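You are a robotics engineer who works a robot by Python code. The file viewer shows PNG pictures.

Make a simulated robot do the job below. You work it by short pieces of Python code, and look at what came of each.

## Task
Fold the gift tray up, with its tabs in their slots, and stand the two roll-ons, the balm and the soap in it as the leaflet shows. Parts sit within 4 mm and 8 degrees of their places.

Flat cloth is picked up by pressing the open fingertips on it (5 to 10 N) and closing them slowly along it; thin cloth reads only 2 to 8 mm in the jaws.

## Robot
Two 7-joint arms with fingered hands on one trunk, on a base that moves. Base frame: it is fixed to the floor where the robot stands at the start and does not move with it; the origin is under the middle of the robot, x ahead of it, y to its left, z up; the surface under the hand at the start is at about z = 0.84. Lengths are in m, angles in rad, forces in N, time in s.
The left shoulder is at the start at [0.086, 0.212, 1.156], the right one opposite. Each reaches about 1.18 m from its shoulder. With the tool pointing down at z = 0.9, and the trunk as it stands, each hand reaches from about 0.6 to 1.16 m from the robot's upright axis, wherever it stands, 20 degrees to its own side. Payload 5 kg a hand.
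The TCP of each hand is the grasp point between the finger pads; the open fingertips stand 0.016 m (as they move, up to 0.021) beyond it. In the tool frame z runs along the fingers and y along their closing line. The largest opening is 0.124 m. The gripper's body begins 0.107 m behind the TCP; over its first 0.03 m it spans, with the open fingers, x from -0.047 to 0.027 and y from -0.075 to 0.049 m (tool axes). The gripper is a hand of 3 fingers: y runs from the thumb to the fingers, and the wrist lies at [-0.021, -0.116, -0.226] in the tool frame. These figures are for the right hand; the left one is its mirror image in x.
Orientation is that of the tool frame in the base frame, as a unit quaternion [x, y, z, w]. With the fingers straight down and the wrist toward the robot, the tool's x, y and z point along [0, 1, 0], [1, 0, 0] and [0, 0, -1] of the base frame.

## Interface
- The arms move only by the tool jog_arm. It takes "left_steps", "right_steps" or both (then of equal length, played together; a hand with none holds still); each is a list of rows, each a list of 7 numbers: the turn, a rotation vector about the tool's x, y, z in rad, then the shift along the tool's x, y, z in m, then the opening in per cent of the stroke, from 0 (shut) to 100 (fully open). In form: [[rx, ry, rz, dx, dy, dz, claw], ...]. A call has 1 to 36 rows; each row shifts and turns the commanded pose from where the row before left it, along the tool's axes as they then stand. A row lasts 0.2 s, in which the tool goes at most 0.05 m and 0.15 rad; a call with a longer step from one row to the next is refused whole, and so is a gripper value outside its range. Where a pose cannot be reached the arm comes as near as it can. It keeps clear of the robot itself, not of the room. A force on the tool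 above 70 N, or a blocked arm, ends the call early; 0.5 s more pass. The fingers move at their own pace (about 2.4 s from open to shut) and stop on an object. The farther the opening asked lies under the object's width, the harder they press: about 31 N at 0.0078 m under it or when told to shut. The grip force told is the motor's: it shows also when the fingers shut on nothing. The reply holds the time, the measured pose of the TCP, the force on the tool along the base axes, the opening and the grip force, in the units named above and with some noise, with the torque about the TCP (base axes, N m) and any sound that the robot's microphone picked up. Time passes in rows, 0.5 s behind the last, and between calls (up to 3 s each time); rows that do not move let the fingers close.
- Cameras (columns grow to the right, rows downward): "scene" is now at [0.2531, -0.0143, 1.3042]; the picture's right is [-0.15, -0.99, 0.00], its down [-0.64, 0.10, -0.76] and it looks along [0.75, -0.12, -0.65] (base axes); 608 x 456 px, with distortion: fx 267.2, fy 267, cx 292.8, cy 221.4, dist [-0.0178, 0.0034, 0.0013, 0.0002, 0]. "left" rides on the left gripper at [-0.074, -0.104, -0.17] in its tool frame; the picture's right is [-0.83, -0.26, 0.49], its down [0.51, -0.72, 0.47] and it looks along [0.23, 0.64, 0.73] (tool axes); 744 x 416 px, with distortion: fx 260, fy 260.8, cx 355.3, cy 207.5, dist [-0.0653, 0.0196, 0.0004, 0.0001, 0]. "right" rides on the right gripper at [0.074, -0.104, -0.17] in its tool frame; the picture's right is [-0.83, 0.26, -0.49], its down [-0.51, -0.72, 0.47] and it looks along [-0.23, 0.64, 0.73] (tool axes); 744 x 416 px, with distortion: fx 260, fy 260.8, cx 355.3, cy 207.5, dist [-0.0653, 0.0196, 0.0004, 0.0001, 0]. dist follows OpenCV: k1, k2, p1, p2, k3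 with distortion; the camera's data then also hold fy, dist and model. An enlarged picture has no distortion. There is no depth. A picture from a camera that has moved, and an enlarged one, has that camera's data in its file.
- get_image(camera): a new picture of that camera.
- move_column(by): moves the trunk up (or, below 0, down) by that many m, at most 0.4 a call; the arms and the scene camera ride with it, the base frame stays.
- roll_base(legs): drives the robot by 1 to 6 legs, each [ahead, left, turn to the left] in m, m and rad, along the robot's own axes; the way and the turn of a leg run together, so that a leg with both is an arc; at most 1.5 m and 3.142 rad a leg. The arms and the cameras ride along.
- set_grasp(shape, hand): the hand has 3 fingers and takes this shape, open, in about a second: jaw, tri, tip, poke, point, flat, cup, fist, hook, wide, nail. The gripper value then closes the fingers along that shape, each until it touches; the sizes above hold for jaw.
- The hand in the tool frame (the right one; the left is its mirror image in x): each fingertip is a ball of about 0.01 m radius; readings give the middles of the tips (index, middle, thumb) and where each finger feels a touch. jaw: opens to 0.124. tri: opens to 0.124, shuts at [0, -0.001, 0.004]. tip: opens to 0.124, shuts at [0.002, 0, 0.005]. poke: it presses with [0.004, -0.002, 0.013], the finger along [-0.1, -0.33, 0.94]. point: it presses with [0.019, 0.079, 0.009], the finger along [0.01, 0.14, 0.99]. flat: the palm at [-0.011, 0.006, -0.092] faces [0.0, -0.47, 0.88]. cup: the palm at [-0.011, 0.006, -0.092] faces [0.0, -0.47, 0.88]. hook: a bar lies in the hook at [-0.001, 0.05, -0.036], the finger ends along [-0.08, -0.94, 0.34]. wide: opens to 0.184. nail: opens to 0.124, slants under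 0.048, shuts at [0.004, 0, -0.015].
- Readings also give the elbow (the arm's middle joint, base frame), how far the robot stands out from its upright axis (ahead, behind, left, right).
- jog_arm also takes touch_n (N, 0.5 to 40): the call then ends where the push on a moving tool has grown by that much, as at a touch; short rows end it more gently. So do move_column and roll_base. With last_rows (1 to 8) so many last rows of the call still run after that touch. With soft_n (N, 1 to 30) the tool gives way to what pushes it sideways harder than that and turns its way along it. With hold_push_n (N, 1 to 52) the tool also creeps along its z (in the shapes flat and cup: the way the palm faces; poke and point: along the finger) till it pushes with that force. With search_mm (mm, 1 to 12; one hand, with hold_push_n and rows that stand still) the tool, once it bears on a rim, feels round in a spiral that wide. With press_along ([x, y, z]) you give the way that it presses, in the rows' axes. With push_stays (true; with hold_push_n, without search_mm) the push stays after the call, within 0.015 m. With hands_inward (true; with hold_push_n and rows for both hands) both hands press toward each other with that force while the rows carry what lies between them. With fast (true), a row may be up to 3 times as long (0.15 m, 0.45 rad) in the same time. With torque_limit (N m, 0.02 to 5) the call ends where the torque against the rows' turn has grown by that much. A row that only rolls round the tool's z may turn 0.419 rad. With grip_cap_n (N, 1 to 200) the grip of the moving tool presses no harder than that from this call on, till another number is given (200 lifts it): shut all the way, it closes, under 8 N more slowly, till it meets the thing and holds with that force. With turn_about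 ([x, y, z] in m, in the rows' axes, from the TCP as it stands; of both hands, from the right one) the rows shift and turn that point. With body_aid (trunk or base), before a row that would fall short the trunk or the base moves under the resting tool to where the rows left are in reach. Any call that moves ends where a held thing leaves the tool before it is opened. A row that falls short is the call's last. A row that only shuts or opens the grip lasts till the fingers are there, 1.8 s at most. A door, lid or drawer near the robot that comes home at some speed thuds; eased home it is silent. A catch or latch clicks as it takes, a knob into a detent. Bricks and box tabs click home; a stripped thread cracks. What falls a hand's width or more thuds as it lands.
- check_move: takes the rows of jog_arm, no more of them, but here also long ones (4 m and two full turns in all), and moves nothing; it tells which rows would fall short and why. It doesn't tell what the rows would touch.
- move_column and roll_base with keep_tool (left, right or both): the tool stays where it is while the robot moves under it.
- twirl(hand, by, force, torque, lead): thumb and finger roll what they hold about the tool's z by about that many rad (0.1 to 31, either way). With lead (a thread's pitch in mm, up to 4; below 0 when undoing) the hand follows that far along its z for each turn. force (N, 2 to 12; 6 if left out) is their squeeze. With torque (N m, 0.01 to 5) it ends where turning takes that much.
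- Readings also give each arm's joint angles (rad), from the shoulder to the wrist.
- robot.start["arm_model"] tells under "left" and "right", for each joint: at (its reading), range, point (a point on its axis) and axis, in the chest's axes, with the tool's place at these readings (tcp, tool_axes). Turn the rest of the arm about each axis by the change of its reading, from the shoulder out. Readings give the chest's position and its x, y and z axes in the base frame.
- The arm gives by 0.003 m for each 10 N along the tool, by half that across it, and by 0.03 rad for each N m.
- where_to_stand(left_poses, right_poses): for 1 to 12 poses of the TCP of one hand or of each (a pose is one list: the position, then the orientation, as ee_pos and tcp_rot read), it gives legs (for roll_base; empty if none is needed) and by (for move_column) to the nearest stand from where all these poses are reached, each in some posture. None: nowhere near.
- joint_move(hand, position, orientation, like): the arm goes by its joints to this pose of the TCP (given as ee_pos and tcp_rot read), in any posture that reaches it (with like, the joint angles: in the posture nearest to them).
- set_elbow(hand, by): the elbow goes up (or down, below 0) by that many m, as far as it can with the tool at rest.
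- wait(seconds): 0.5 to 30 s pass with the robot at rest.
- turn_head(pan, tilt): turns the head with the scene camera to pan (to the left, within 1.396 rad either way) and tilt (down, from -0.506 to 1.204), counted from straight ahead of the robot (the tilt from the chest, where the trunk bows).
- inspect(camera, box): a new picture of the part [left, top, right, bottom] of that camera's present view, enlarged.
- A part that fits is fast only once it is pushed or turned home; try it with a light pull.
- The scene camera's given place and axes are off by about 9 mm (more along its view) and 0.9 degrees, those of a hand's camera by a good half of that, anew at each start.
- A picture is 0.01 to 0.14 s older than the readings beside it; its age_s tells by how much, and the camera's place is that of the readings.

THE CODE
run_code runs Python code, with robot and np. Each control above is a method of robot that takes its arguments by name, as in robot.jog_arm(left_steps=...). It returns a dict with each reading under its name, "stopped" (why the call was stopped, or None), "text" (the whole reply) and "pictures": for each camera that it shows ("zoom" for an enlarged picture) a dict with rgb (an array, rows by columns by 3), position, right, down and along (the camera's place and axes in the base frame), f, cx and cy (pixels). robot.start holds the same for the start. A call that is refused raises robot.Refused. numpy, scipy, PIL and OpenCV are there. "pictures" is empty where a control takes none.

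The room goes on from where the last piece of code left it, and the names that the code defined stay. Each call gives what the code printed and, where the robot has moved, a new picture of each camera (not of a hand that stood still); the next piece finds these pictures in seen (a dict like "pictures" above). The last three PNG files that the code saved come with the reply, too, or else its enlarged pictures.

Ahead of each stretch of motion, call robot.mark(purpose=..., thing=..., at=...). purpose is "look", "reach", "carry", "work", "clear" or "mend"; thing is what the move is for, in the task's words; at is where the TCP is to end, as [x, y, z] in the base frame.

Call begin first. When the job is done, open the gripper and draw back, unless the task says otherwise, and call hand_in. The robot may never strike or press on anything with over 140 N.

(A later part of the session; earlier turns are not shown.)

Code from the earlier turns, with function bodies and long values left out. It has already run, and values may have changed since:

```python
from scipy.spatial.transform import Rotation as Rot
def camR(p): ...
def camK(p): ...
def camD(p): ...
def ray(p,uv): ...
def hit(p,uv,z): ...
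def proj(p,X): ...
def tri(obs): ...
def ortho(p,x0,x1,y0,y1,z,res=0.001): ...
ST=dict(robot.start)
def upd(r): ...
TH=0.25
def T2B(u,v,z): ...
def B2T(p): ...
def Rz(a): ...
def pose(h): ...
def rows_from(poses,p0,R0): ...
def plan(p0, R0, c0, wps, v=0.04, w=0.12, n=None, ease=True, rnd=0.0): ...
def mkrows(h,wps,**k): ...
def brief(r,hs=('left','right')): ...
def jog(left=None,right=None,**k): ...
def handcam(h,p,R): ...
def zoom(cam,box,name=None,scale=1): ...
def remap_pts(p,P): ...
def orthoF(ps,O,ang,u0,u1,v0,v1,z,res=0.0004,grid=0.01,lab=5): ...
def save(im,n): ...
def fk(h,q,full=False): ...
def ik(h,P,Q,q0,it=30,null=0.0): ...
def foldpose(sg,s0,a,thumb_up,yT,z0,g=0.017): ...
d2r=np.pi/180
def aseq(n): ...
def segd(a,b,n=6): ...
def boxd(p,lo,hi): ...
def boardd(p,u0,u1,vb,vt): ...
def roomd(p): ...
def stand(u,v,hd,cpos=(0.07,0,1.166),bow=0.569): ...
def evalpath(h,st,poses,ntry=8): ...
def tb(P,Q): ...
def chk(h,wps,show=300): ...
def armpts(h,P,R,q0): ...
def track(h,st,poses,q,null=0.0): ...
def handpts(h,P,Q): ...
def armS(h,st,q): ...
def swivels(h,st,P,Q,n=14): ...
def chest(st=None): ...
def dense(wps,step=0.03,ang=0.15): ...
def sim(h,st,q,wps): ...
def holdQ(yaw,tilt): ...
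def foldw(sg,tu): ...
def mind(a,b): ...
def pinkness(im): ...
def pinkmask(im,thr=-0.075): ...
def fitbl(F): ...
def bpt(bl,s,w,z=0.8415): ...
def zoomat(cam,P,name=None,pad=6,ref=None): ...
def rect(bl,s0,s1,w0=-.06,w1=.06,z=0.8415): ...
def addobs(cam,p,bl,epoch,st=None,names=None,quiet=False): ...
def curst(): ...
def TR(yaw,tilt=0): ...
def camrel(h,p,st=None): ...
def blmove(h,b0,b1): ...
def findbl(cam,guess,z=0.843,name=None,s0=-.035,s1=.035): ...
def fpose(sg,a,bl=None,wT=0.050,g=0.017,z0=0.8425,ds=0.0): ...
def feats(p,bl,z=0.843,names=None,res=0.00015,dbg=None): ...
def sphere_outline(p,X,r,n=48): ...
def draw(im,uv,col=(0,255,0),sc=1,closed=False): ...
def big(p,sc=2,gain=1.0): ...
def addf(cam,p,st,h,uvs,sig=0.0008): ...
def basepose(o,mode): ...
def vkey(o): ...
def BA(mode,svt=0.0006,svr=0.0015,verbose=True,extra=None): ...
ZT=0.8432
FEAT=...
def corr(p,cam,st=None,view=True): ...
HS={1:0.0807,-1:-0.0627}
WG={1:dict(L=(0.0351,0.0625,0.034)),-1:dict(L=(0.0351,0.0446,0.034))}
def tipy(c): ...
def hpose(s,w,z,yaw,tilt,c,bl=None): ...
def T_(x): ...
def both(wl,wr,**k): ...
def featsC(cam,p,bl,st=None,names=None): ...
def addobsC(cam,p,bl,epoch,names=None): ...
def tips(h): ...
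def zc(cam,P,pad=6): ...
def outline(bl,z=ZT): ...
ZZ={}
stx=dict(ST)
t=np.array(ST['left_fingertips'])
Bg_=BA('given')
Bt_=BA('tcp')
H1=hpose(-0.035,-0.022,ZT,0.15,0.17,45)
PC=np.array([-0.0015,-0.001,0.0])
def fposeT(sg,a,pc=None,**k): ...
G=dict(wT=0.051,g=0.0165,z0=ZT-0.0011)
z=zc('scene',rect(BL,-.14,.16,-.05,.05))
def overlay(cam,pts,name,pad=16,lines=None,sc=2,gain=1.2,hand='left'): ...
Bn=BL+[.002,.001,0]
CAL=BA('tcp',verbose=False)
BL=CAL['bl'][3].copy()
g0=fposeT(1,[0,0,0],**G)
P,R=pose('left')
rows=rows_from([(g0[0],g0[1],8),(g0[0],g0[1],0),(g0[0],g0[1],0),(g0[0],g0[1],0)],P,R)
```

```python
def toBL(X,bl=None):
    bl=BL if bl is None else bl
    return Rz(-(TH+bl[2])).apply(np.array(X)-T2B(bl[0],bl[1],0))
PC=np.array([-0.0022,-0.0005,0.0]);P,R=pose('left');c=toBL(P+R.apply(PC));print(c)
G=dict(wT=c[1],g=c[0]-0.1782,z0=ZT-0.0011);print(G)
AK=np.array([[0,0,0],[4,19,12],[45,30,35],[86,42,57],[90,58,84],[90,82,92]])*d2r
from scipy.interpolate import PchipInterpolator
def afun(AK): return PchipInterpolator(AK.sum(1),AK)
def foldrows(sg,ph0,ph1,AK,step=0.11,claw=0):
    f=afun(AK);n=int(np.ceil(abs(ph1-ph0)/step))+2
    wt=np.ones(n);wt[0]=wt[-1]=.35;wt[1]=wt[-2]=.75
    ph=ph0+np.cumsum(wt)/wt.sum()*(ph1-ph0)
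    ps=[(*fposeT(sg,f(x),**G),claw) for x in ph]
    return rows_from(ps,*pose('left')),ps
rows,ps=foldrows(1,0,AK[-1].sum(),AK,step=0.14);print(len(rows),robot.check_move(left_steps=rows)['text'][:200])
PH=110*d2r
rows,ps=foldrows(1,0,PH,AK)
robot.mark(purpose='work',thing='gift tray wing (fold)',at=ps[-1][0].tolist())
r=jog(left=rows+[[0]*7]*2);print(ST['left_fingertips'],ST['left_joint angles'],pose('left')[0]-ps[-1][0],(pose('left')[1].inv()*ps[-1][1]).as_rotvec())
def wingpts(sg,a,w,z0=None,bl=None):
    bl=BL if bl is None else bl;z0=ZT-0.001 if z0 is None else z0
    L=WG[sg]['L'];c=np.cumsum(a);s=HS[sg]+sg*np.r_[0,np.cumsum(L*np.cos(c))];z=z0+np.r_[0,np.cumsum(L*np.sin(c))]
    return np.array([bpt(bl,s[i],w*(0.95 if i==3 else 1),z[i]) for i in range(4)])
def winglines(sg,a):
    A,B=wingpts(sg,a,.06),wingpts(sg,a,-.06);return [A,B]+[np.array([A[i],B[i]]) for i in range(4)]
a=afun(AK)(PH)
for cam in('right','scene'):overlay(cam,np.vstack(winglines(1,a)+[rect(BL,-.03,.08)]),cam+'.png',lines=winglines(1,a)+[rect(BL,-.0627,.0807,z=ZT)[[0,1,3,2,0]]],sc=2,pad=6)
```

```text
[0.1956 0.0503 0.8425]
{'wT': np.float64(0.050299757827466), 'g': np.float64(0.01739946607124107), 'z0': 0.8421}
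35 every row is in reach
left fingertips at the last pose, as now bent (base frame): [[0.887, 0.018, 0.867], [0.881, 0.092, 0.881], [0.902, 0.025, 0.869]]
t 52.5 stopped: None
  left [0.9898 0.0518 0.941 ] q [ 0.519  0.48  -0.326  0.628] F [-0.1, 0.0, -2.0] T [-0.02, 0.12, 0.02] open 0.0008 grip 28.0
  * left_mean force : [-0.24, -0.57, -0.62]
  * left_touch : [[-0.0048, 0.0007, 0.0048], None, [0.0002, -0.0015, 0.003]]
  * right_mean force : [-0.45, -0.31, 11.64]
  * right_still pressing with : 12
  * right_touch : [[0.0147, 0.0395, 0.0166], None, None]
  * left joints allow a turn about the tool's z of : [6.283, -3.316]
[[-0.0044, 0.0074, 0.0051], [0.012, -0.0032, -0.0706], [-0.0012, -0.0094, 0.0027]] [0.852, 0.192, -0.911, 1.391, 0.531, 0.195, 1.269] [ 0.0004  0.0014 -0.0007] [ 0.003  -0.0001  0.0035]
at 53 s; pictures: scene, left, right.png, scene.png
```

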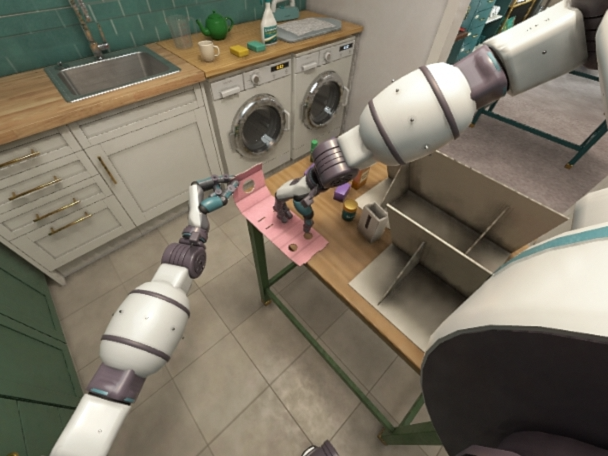

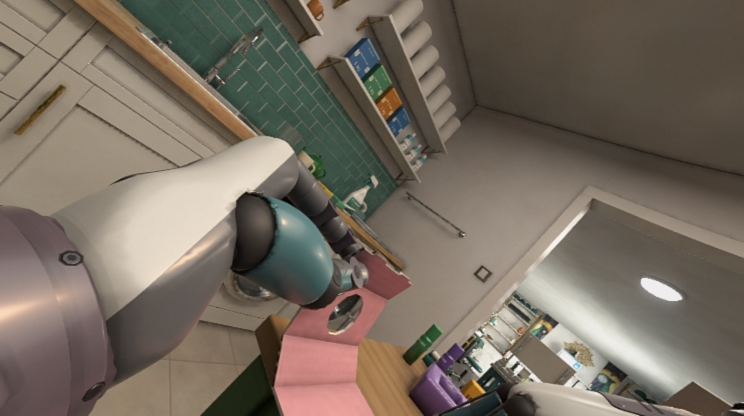

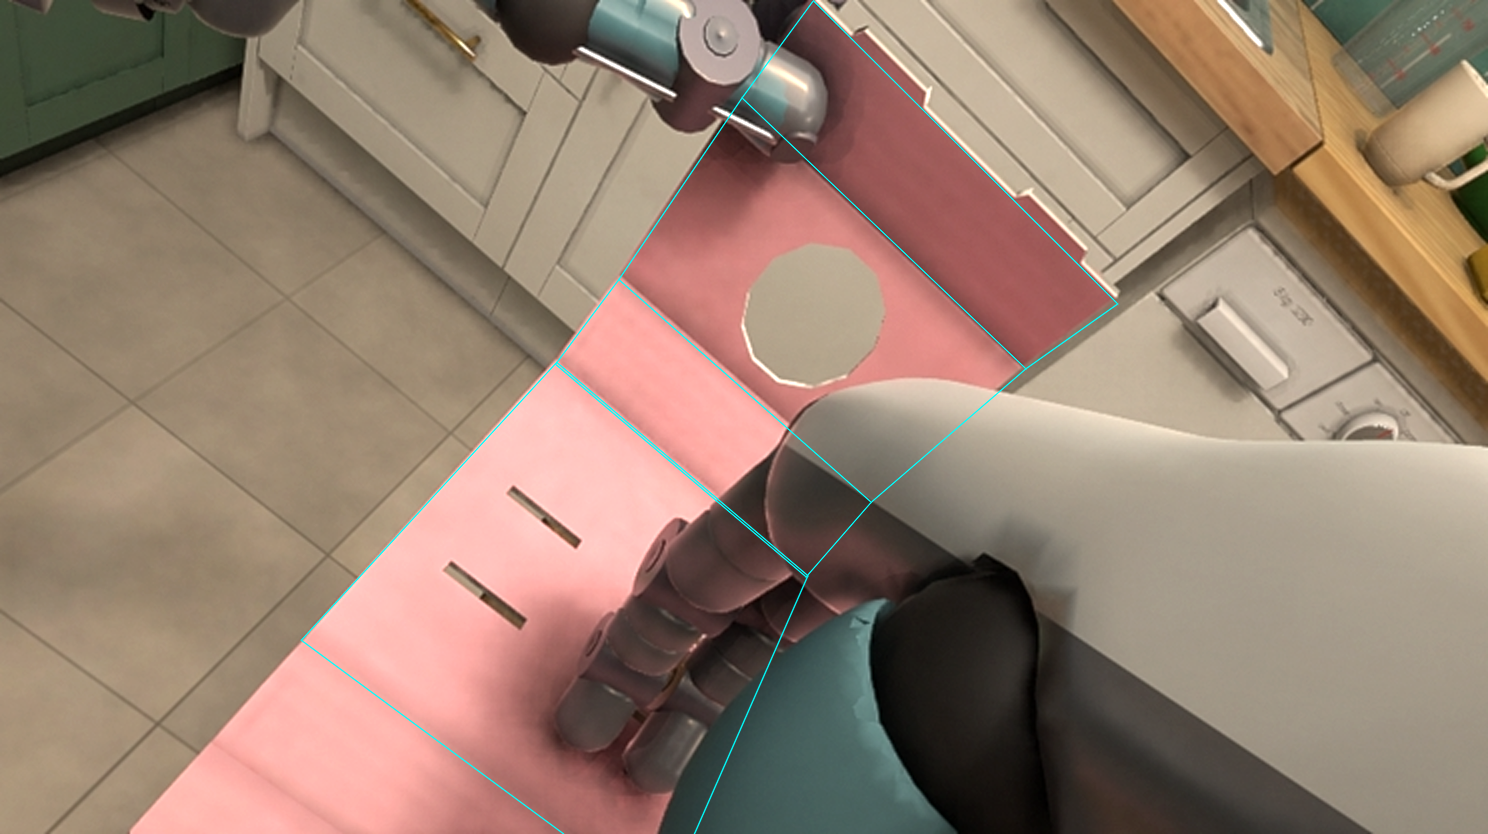

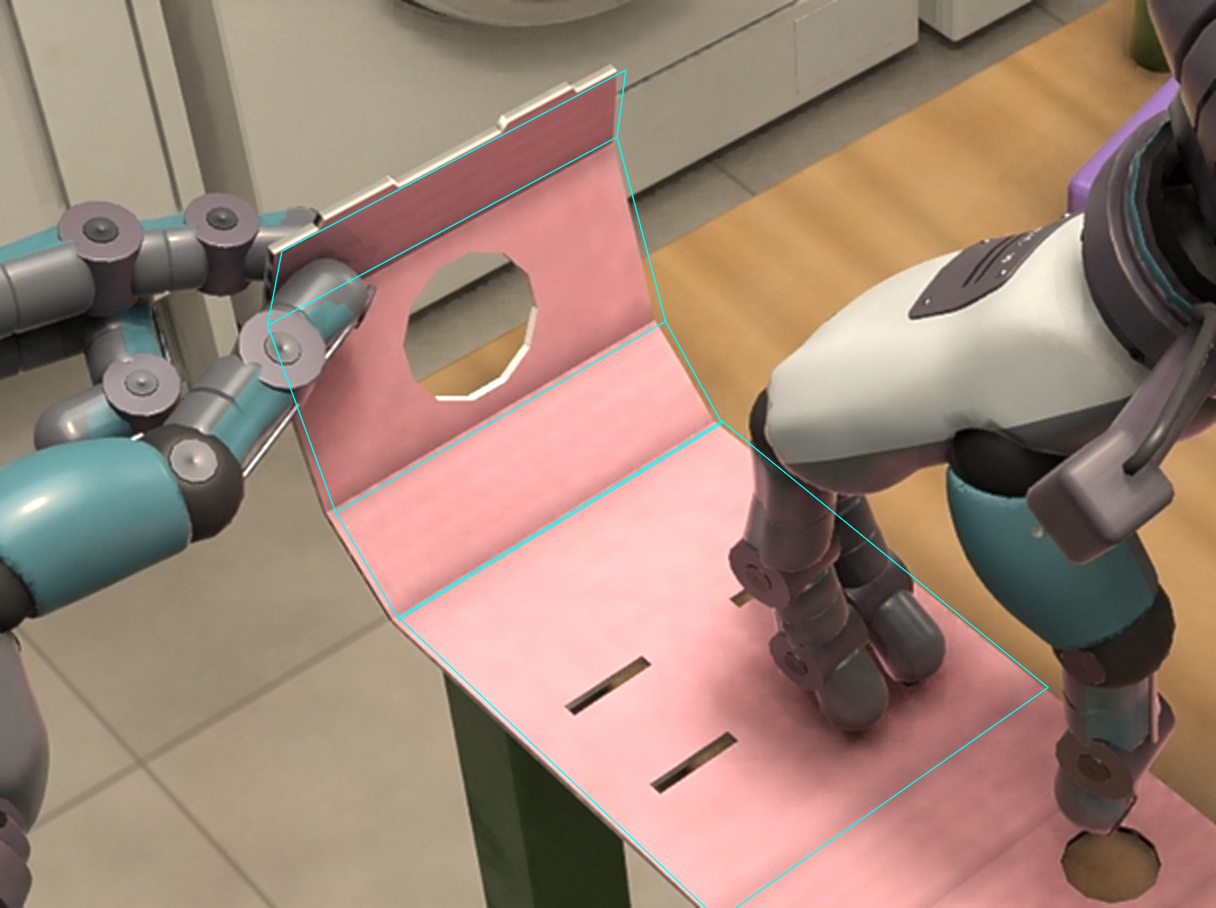

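```python
QQ={}
for cam in('right','scene'):QQ[cam]=overlay(cam,np.vstack(winglines(1,a)+[rect(BL,-.03,.08)]),None,pad=6)[1]
def tri2(d):
    X,e=tri([(QQ[c],(np.array(uv)+0.5)/2-0.5) for c,uv in d.items()]);return toBL(X),np.round(e,4)
print('PIP hub',tri2({'scene':(757,575),'right':(656,558)}))
print('DIP hub',tri2({'scene':(793,660),'right':(597,637)}))
print('MCP',tri2({'scene':(775,420),'right':(790,440)}))
print('tip',toBL(tips('right')[0]),toBL(tips('right')[1]))
print('flap corner near',tri2({'scene':(273,254),'right':(812,2)}),'far',tri2({'scene':(616,74),'right':(1116,299)}))
print('F near',tri2({'scene':(268,324),'right':(741,98)}),'far',tri2({'scene':(616,138),'right':(1025,368)}))
print('model',toBL(wingpts(1,a,.06)),toBL(wingpts(1,a,-.06)))
def tippath(sg,AK,ph0,ph1):
    for ph in np.arange(ph0,ph1,12):
        a=afun(AK)(ph*d2r);L=np.array(WG[sg]['L'])+[0,0,.003];c=np.cumsum(a)
        print(ph,np.round(a/d2r),'tip s %.4f h %.4f'%(HS[sg]+sg*(L*np.cos(c)).sum(),(L*np.sin(c)).sum()))
AK=np.array([[0,0,0],[4,19,12],[45,30,35],[74,42,62],[82,58,86],[87,76,94],[90,84,94]])*d2r
tippath(1,AK,110,268)
```

```text
PIP hub (array([-0.0148,  0.0036,  0.8972]), array([0.0001, 0.0001]))
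DIP hub (array([-0.0243,  0.0006,  0.8695]), array([0.0007, 0.0007]))
MCP (array([-0.0218,  0.0022,  0.9532]), array([0.0037, 0.0037]))
tip [-0.0361 -0.0108  0.8537] [-0.0327 -0.0348  0.8539]
flap corner near (array([0.113 , 0.0577, 0.9576]), array([0.0007, 0.0007])) far (array([ 0.1108, -0.0551,  0.9592]), array([0.001, 0.001]))
F near (array([0.1215, 0.0599, 0.9274]), array([0.0002, 0.0002])) far (array([ 0.1212, -0.0595,  0.9275]), array([0.0002, 0.0002]))
model [[0.0807 0.06   0.8422]
 [0.1055 0.06   0.867 ]
 [0.1217 0.06   0.9274]
 [0.1101 0.057  0.9593]] [[ 0.0807 -0.06    0.8422]
 [ 0.1055 -0.06    0.867 ]
 [ 0.1217 -0.06    0.9274]
 [ 0.1101 -0.057   0.9593]]
110 [45. 30. 35.] tip s 0.1090 h 0.1200
122 [51. 32. 39.] tip s 0.0911 h 0.1206
134 [57. 34. 44.] tip s 0.0734 h 0.1183
146 [62. 36. 48.] tip s 0.0571 h 0.1133
158 [68. 38. 53.] tip s 0.0430 h 0.1061
170 [72. 40. 58.] tip s 0.0317 h 0.0974
182 [75. 43. 64.] tip s 0.0237 h 0.0880
194 [77. 46. 70.] tip s 0.0181 h 0.0776
206 [79. 50. 77.] tip s 0.0147 h 0.0666
218 [81. 55. 83.] tip s 0.0128 h 0.0556
230 [83. 60. 87.] tip s 0.0118 h 0.0446
242 [84. 66. 91.] tip s 0.0123 h 0.0327
254 [86. 74. 94.] tip s 0.0140 h 0.0204
266 [89. 82. 94.] tip s 0.0165 h 0.0070
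at 53 s; pictures: 187_zoom.png, 189_zoom.png
```

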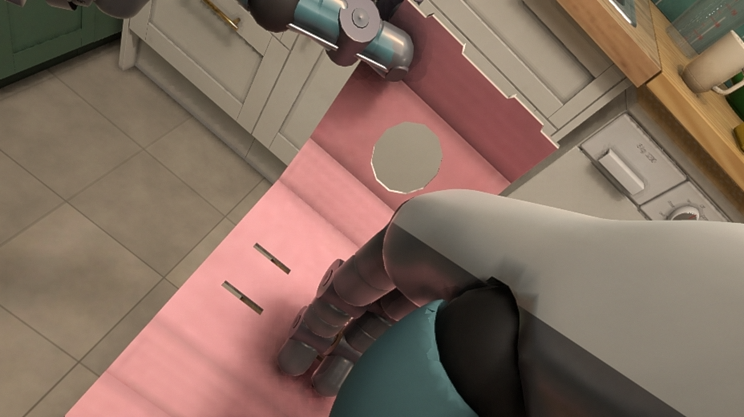

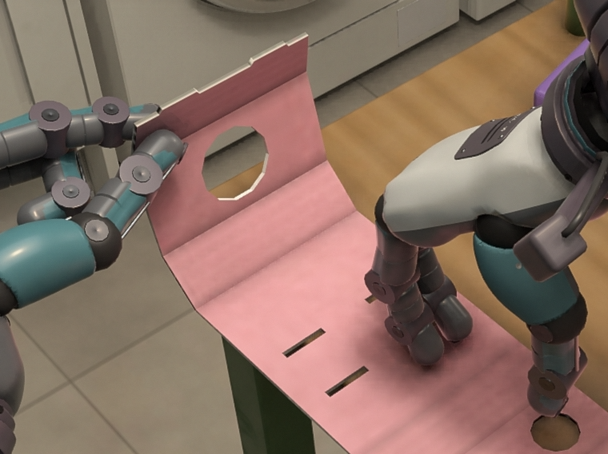

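```python
AK=np.array([[0,0,0],[4,19,12],[45,30,35],[74,42,62],[82,58,86],[86,76,92],[89,84,92]])*d2r
rows,ps=foldrows(1,PH,261*d2r,AK);PH=261*d2r
print(len(rows),robot.check_move(left_steps=rows)['text'][:100])
robot.mark(purpose='work',thing='gift tray wing (fold)',at=ps[-1][0].tolist())
r=jog(left=rows+[[0]*7]*2);print(ST['left_fingertips'],ST['left_joint angles'],pose('left')[0]-ps[-1][0],(pose('left')[1].inv()*ps[-1][1]).as_rotvec(),B2T(ST['left_elbow']))
a=afun(AK)(PH);print(a/d2r)
def slotlines(bl=None,z=None):
    bl=BL if bl is None else bl;z=ZT if z is None else z
    return [rect(bl,s-.00235,s+.00235,w-.014,w+.014,z)[[0,1,3,2,0]] for s in(-.0188,.0188) for w in(-.03,.03)]
for cam in('right','scene','left'):QQ[cam]=overlay(cam,np.vstack(winglines(1,a)+[rect(BL,-.03,.08)]),cam+'.png',lines=winglines(1,a)+slotlines(),sc=2,pad=3)[1]
```

```text
26 every row is in reach
left fingertips at the last pose, as now bent (base frame): [[0.888, 0.018, 0.
t 58.3 stopped: None
  left [0.8954 0.0242 0.8729] q [ 0.594 -0.385  0.525  0.472] F [-0.4, -0.8, 0.2] T [-0.03, 0.04, -0.05] open 0.0008 grip 27.7
  * left_mean force : [-0.2, -0.74, 0.32]
  * left_touch : [[-0.0034, 0.0004, 0.004], None, [-0.0007, -0.0018, 0.003]]
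  * right_mean force : [0.84, 0.14, 12.6]
  * right_still pressing with : 12
  * right_touch : [[0.0139, 0.0392, 0.0164], None, None]
  * left joints allow a turn about the tool's z of : [2.443, -5.934]
[[-0.0044, 0.0074, 0.0051], [0.012, -0.0032, -0.0706], [-0.0005, -0.0092, 0.0032]] [1.162, 0.159, -1.166, 0.988, -0.606, 1.346, -0.119] [ 0.0017 -0.0003 -0.0015] [ 0.0009  0.0028 -0.0034] [0.5552 0.553  0.9953]
[87.7791 81.0166 92.    ]
at 58 s; pictures: scene, left, right.png, scene.png, left.png
```

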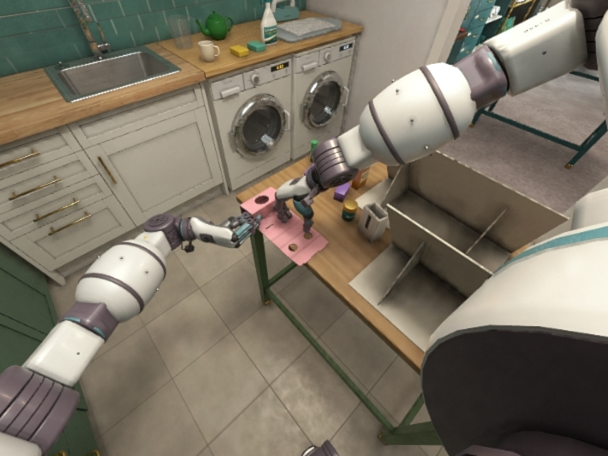

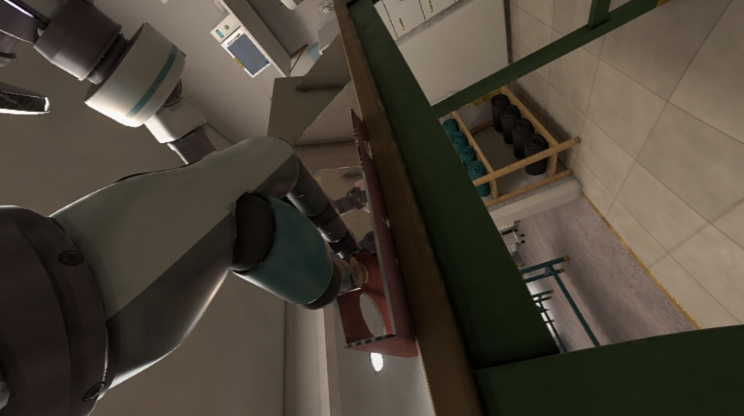

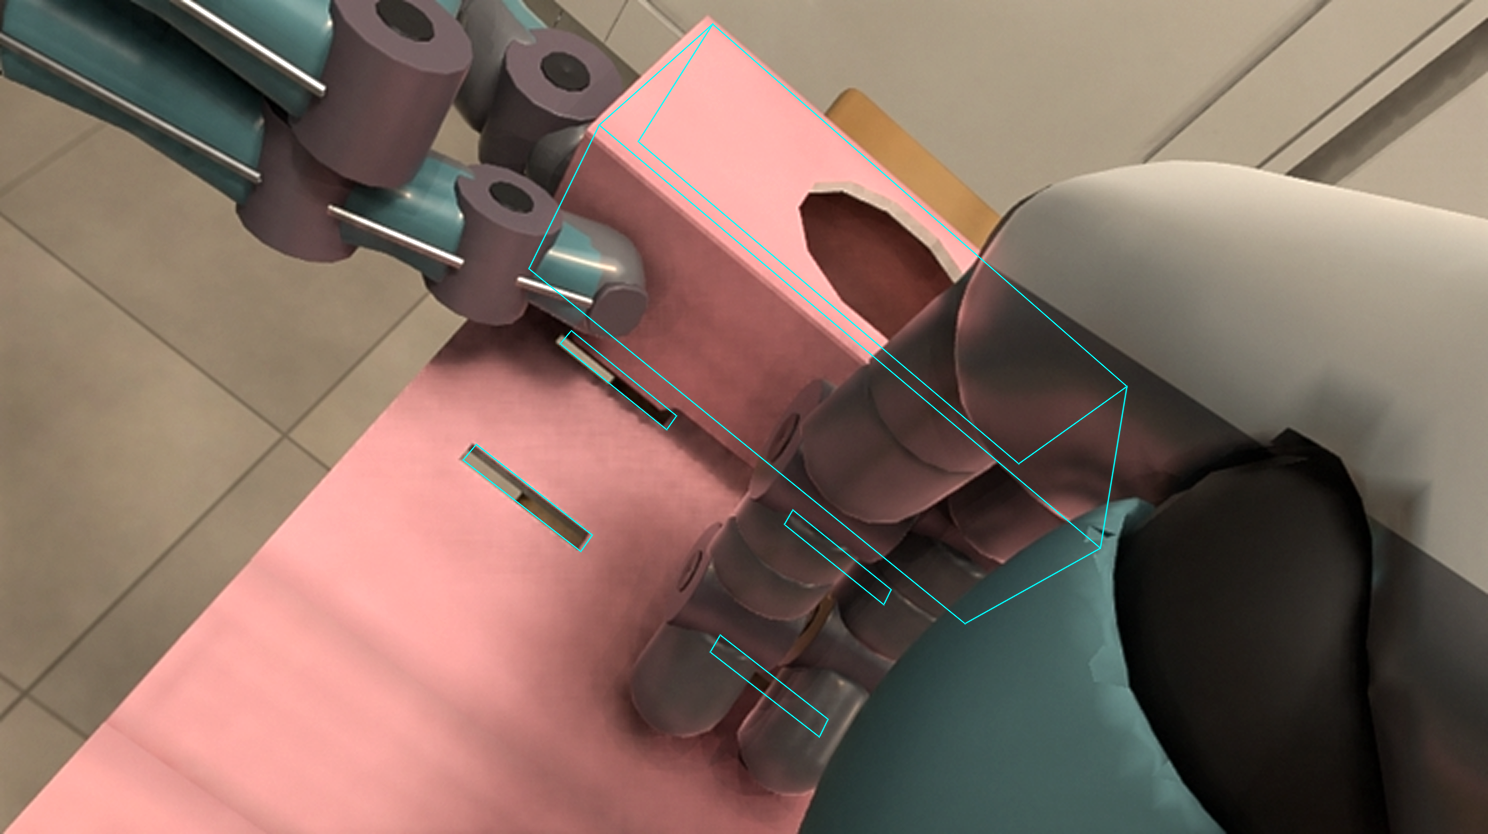

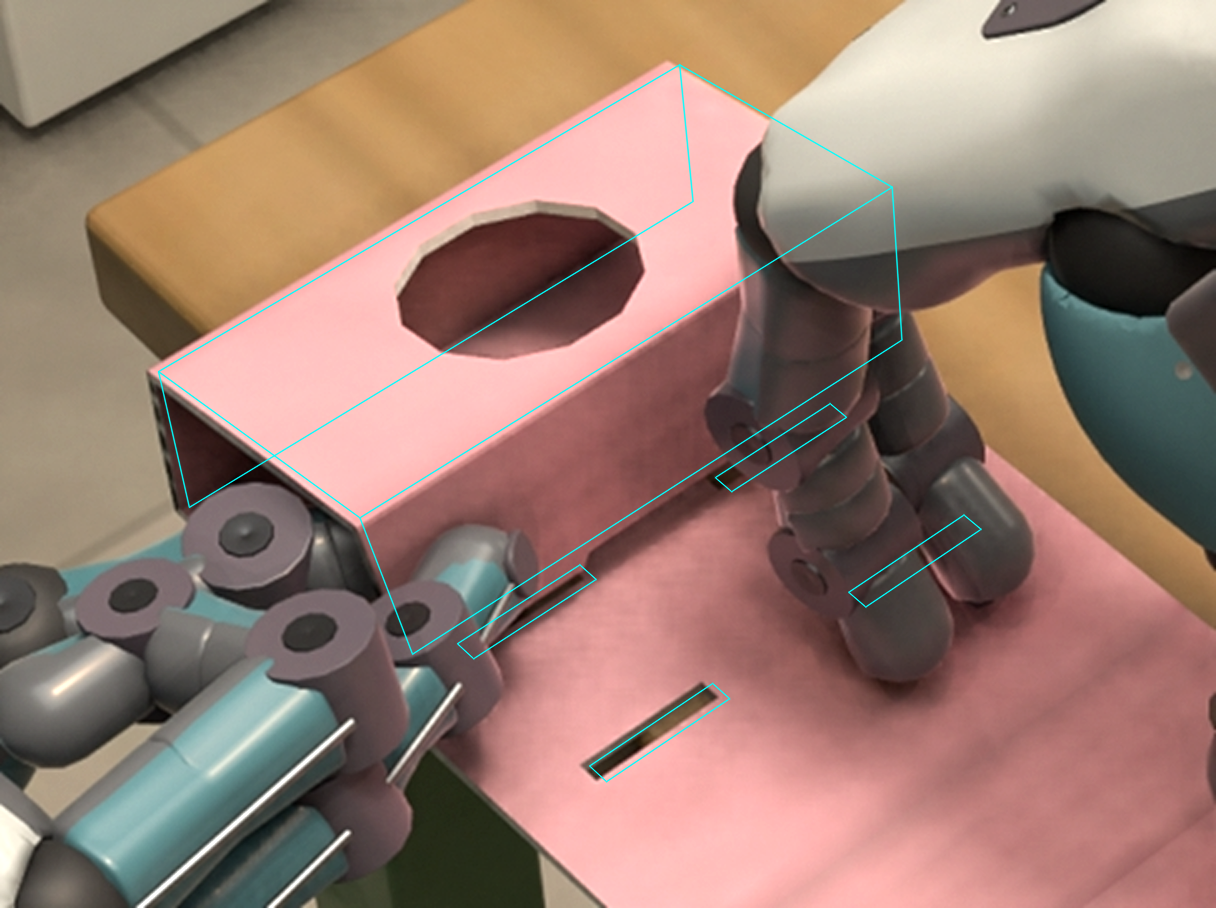

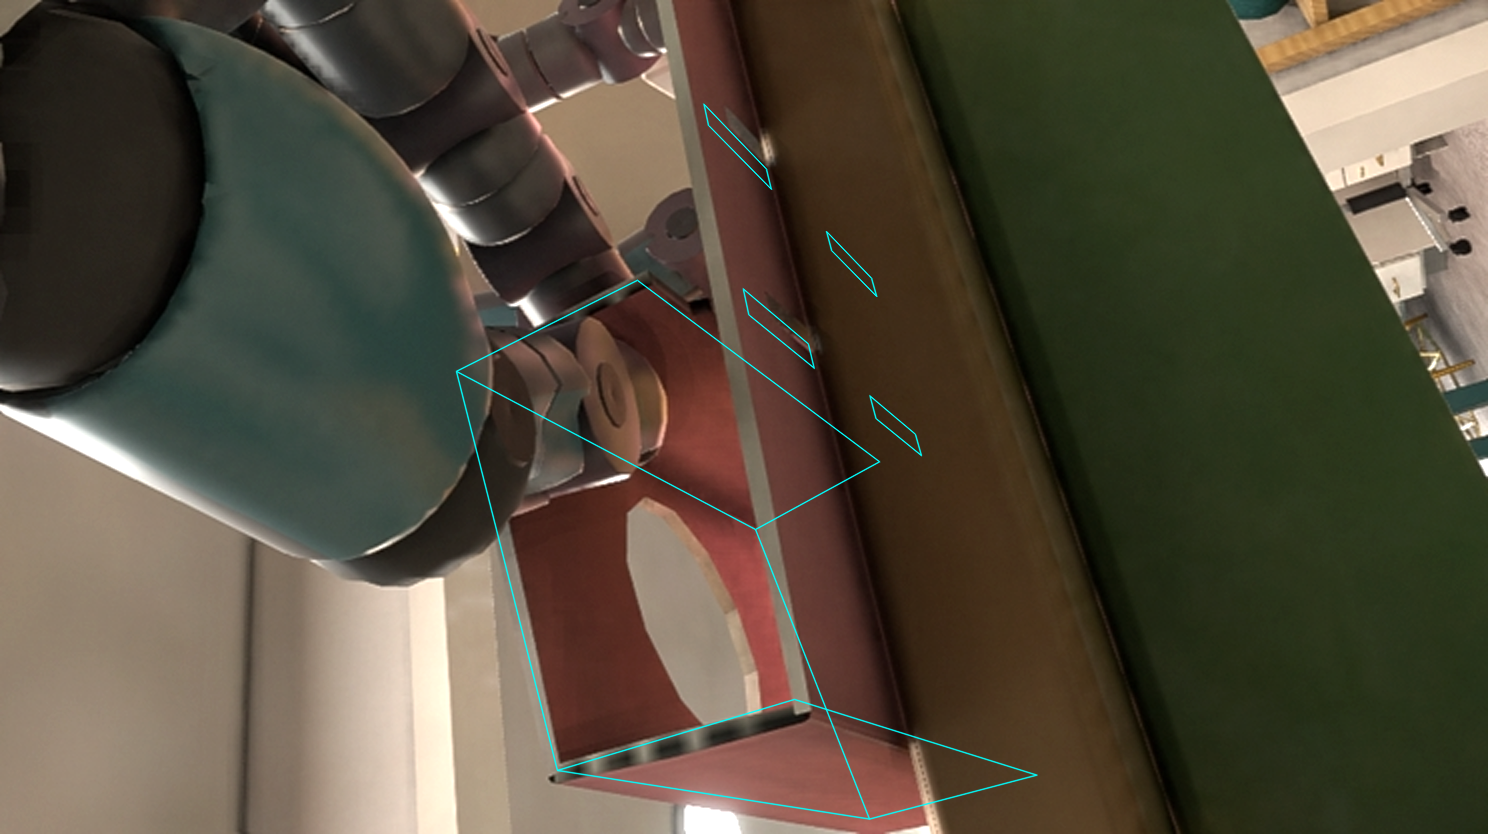

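```python
for cam in('right','scene'):
    z,q,im=overlay(cam,np.vstack([rect(BL,-.022,.022,.0,.046,ZT),rect(BL,.015,.022,-.02,.046,ZT+.015)]),cam+'.png',sc=2,pad=2,gain=1.35);QQ[cam]=q
    print(cam,[np.round((proj(q,l[:4])+.5)*2-.5).tolist() for l in slotlines()[1::2]])
print(toBL(pose('left')[0]+pose('left')[1].apply(PC)),ST['chest position'])
```

```text
right [[[584.0, 691.0], [298.0, 468.0], [329.0, 430.0], [612.0, 651.0]], [[793.0, 394.0], [534.0, 186.0], [561.0, 153.0], [817.0, 361.0]]]
scene [[[822.0, 648.0], [603.0, 795.0], [573.0, 767.0], [791.0, 621.0]], [[585.0, 436.0], [367.0, 577.0], [338.0, 550.0], [556.0, 410.0]]]
[0.0195 0.0496 0.8706] [0.2476, 0.2017, 1.3188]
at 58 s; pictures: right.png, scene.png
```

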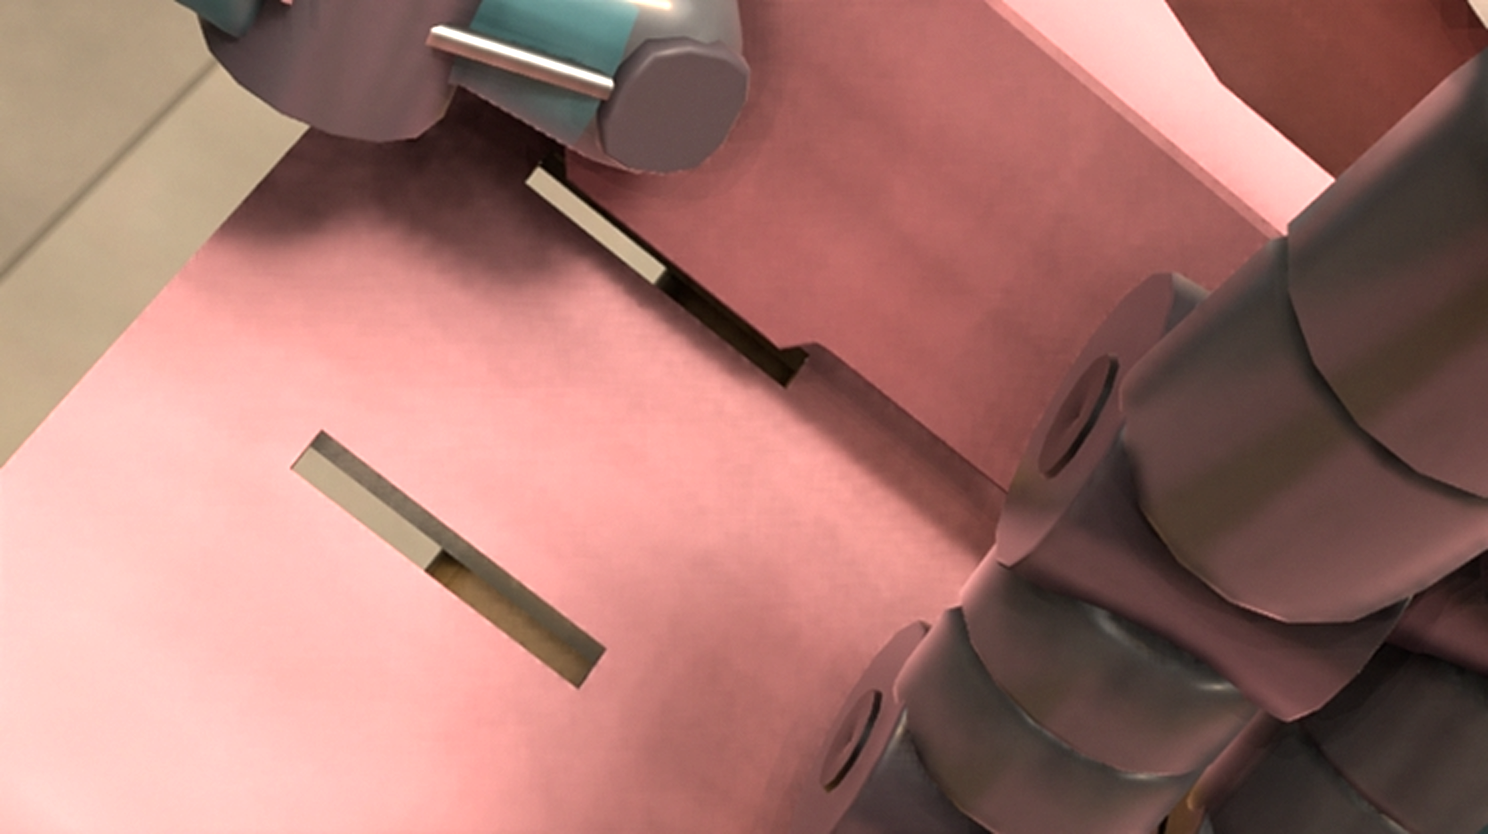

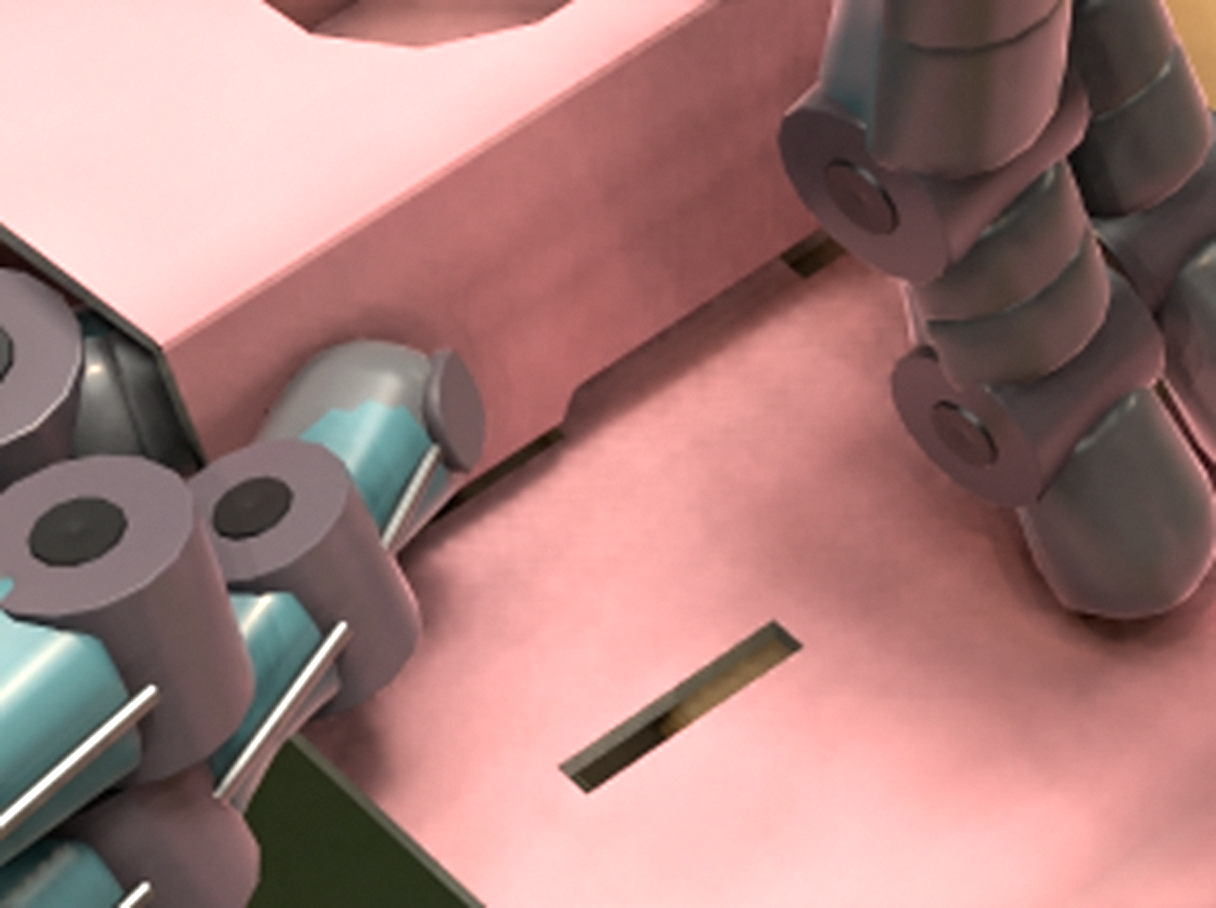

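```python
OFF={'right':np.array([-6,-1.5]),'scene':np.array([-16.5,-1])}
def tri3(d):
    X,e=tri([(QQ[c],(np.array(uv)-OFF[c]+0.5)/2-0.5) for c,uv in d.items()]);return toBL(X)-[0,0,ZT],np.round(e,4)
def onw(c,uv,w):
    q=QQ[c];o=toBL(q['position']);d=toBL(q['position']+ray(q,(np.array(uv)-OFF[c]+0.5)/2-0.5))-o;return o+d*(w-o[1])/d[1]-[0,0,ZT]
print('tab tip',tri3({'right':(781,350),'scene':(563,426)}),onw('right',(781,350),.019),onw('scene',(563,426),.019))
print('tab root',tri3({'right':(811,343),'scene':(577,388)}),onw('right',(811,343),.017),onw('scene',(577,388),.017))
print('tab tip near',onw('right',(567,176),.041))
print('F corner',onw('scene',(162,349),.06))
```

```text
tab tip (array([0.0127, 0.0192, 0.0075]), array([0.0003, 0.0003])) [0.0139 0.019  0.0066] [0.0128 0.019  0.0068]
tab root (array([0.0116, 0.0177, 0.0124]), array([0.0002, 0.0002])) [0.0202 0.017  0.0027] [0.0126 0.017  0.0113]
tab tip near [0.0041 0.041  0.0177]
F corner [0.019  0.06   0.0443]
at 58 s; pictures: none, as the robot has not moved
```

```python
def wallpose(sg,s,w,h,ph):
    p,Q=foldpose(sg,0,[ph*d2r,0,0],True,0,0);R=Rz(TH+BL[2])*Rot.from_matrix(Q)
    return bpt(BL,s,w,ZT+h)-R.apply(PC),R
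tg=wallpose(1,0.0210,0.0498,0.0222,269.5)
robot.mark(purpose='work',thing='gift tray tabs into slots',at=wallpose(1,0.021,0.0498,0.017,270)[0].tolist())
r=jog(left=mkrows('left',[(*tg,0)],n=4));print(toBL(pose('left')[0]+pose('left')[1].apply(PC))-[0,0,ZT])
for cam in('right','scene'):
    z,q,im=overlay(cam,np.vstack([rect(BL,-.022,.022,.0,.046,ZT),rect(BL,.015,.022,-.02,.046,ZT+.015)]),cam+'.png',sc=2,pad=2,gain=1.35);QQ[cam]=q
    print(cam,[np.round((proj(q,l[:4])+.5)*2-.5).tolist() for l in slotlines()[1::2]])
```

```text
t 59.5 stopped: None
  left [0.896  0.0258 0.8699] q [ 0.564 -0.424  0.56   0.433] F [0.2, 0.8, 0.4] T [0.0, 0.08, -0.04] open 0.0008 grip 28.0
  * left_touch : [[-0.0041, 0.0001, 0.0041], None, [-0.0002, -0.0022, 0.0034]]
  * right_still pressing with : 12
  * right_touch : [[0.013, 0.0402, 0.0159], None, None]
  * left joints allow a turn about the tool's z of : [2.269, -6.109]
[0.0208 0.051  0.0245]
right [[[578.0, 690.0], [292.0, 467.0], [324.0, 429.0], [606.0, 650.0]], [[787.0, 393.0], [528.0, 184.0], [555.0, 152.0], [811.0, 359.0]]]
scene [[[822.0, 648.0], [603.0, 795.0], [573.0, 768.0], [792.0, 621.0]], [[585.0, 437.0], [367.0, 577.0], [339.0, 551.0], [556.0, 411.0]]]
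at 60 s; pictures: scene, left, right.png, scene.png
```

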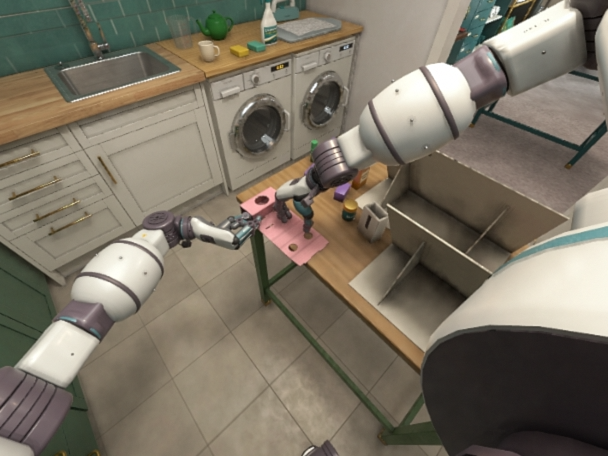

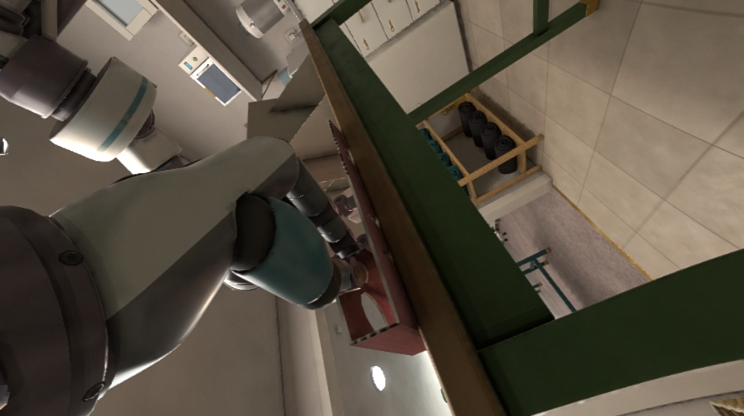

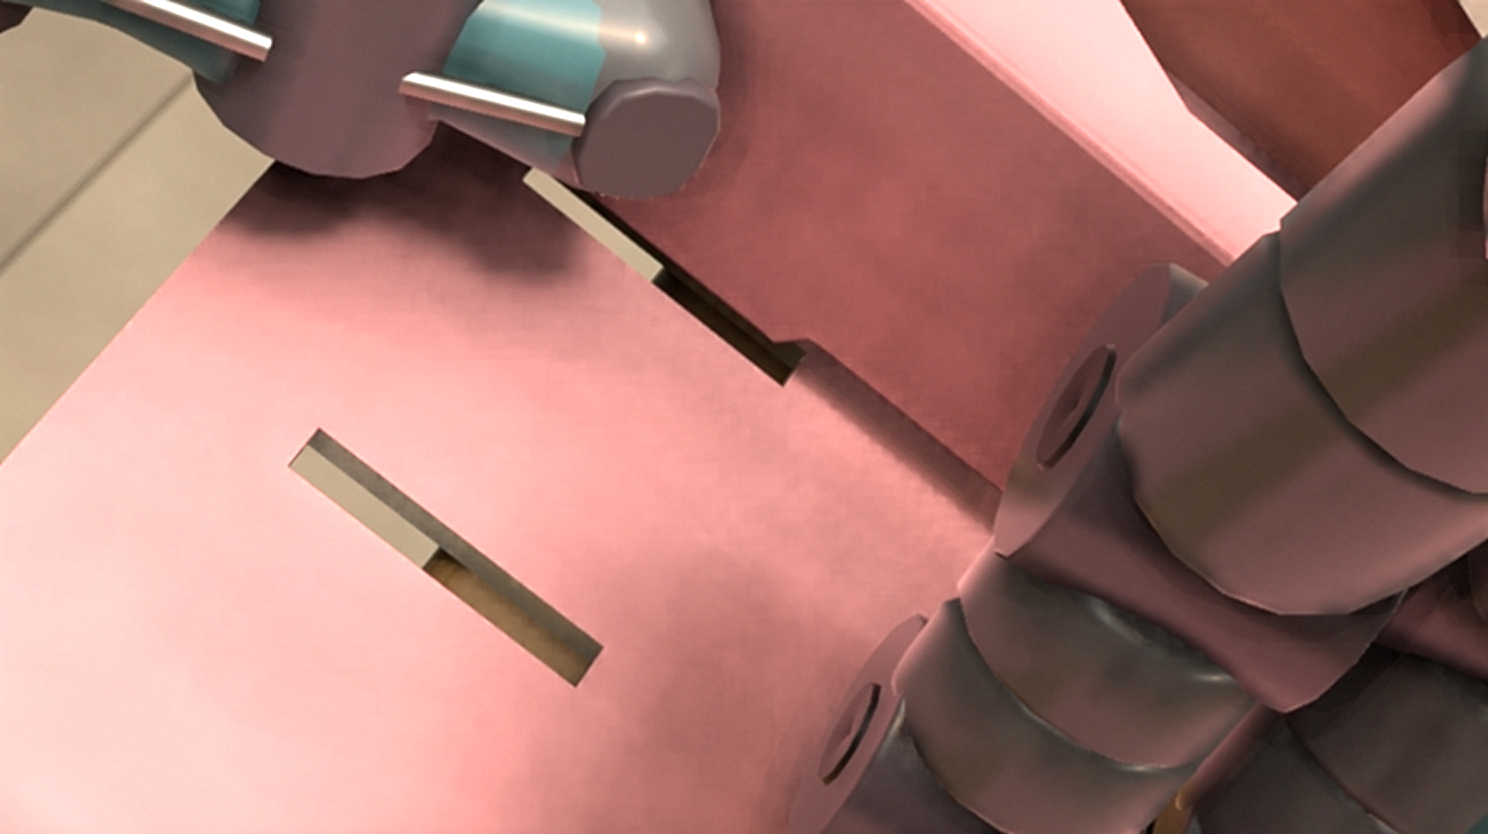

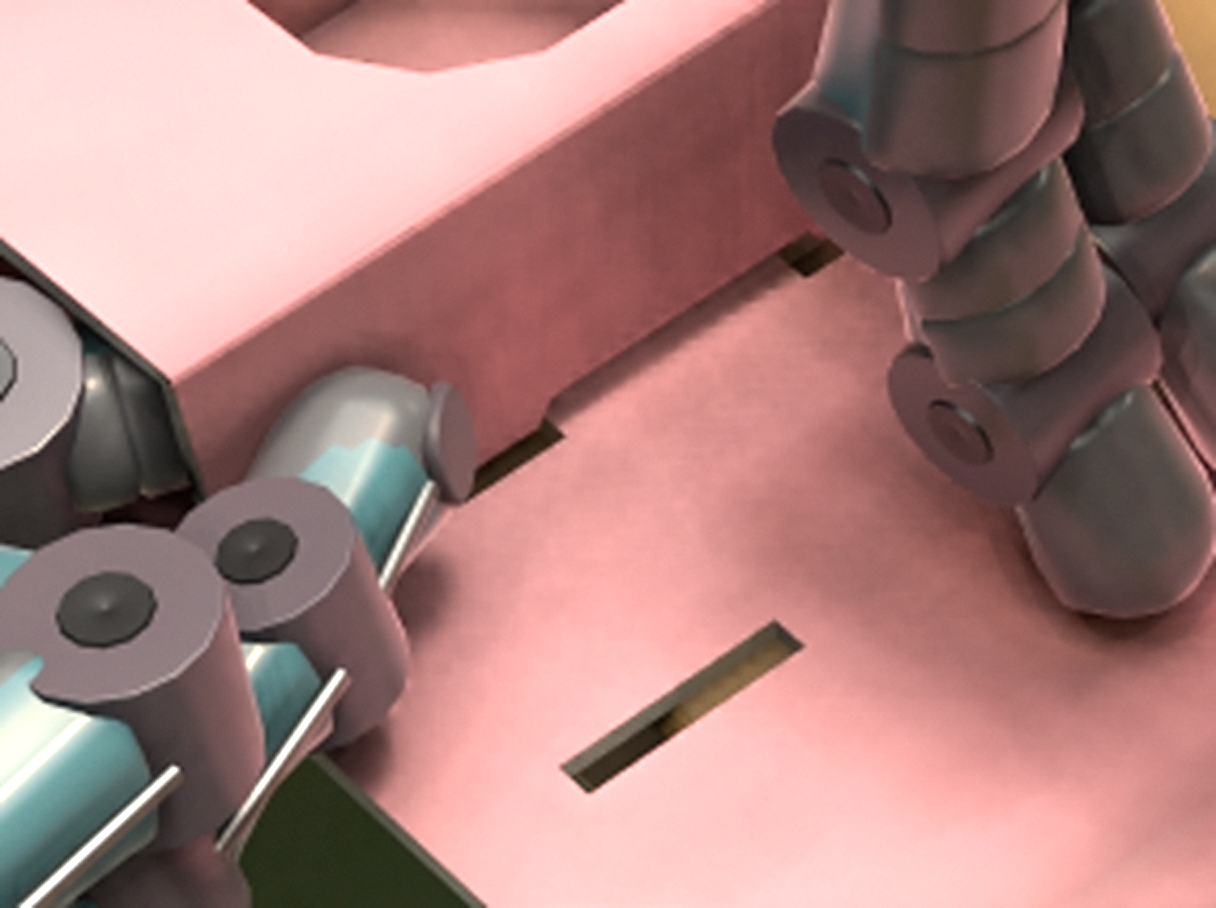

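```python
OFF={'right':np.array([-3.5,-1.5]),'scene':np.array([-16,-1])}
print('tab tip',tri3({'right':(773,342),'scene':(542,425)}),onw('right',(773,342),.019),onw('scene',(542,425),.019))
print('tab root',tri3({'right':(805,338),'scene':(552,396)}),onw('scene',(552,396),.017))
print('F corner',onw('scene',(171,382),.06))
print((pose('left')[1].inv()*tg[1]).as_rotvec())
```

```text
tab tip (array([0.0159, 0.0195, 0.0047]), array([0.0001, 0.0001])) [ 0.0228  0.019  -0.0031] [0.0167 0.019  0.0038]
tab root (array([0.0163, 0.0177, 0.0074]), array([0.0002, 0.0002])) [0.0173 0.017  0.0062]
F corner [0.0184 0.06   0.0401]
[-0.0032 -0.0033  0.0048]
at 60 s; pictures: none, as the robot has not moved
```

```python
P,R=pose('left');es=Rz(TH+BL[2]).apply([1,0,0]);dn=np.array([0,0,-1.])
R1=R*Rot.from_rotvec([0,0,0.02])
ps=[(P+es*.0008+dn*.0005,R*Rot.from_rotvec([0,0,.01]),0),(P+es*.0013+dn*.0012,R1,0)]+[(P+es*.0013+dn*(.0012+.001*i),R1,0) for i in range(1,11)]
r=jog(left=rows_from(ps,P,R),touch_n=8);print(toBL(pose('left')[0]+pose('left')[1].apply(PC))-[0,0,ZT])
for cam in('right','scene'):
    z,q,im=overlay(cam,np.vstack([rect(BL,-.022,.022,.0,.046,ZT),rect(BL,.015,.022,-.02,.046,ZT+.015)]),cam+'.png',sc=2,pad=2,gain=1.35);QQ[cam]=q
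```

```text
t 61.8 stopped: stopped in row 9 (left hand): the force on the tool changed by as much as was asked; the commanded pose now lies on the row's line, as far along as the tool got
  left [0.8972 0.0239 0.8649] q [ 0.559 -0.431  0.564  0.428] F [-0.2, -0.3, 3.2] T [-0.03, 0.07, -0.07] open 0.0008 grip 28.1
  * left_touch : [[-0.0031, 0.0014, 0.0039], None, [0.0004, -0.0018, 0.0036]]
  * right_still pressing with : 12
  * right_touch : [[0.0137, 0.04, 0.0164], None, None]
  * left joints allow a turn about the tool's z of : [2.269, -6.109]
  * stopped in row 9 (left hand) : the force on the tool changed by as much as was asked; the commanded pose now lies on the row's line, as far along as the tool got
[0.0215 0.0488 0.0195]
at 62 s; pictures: scene, left, right.png, scene.png
```

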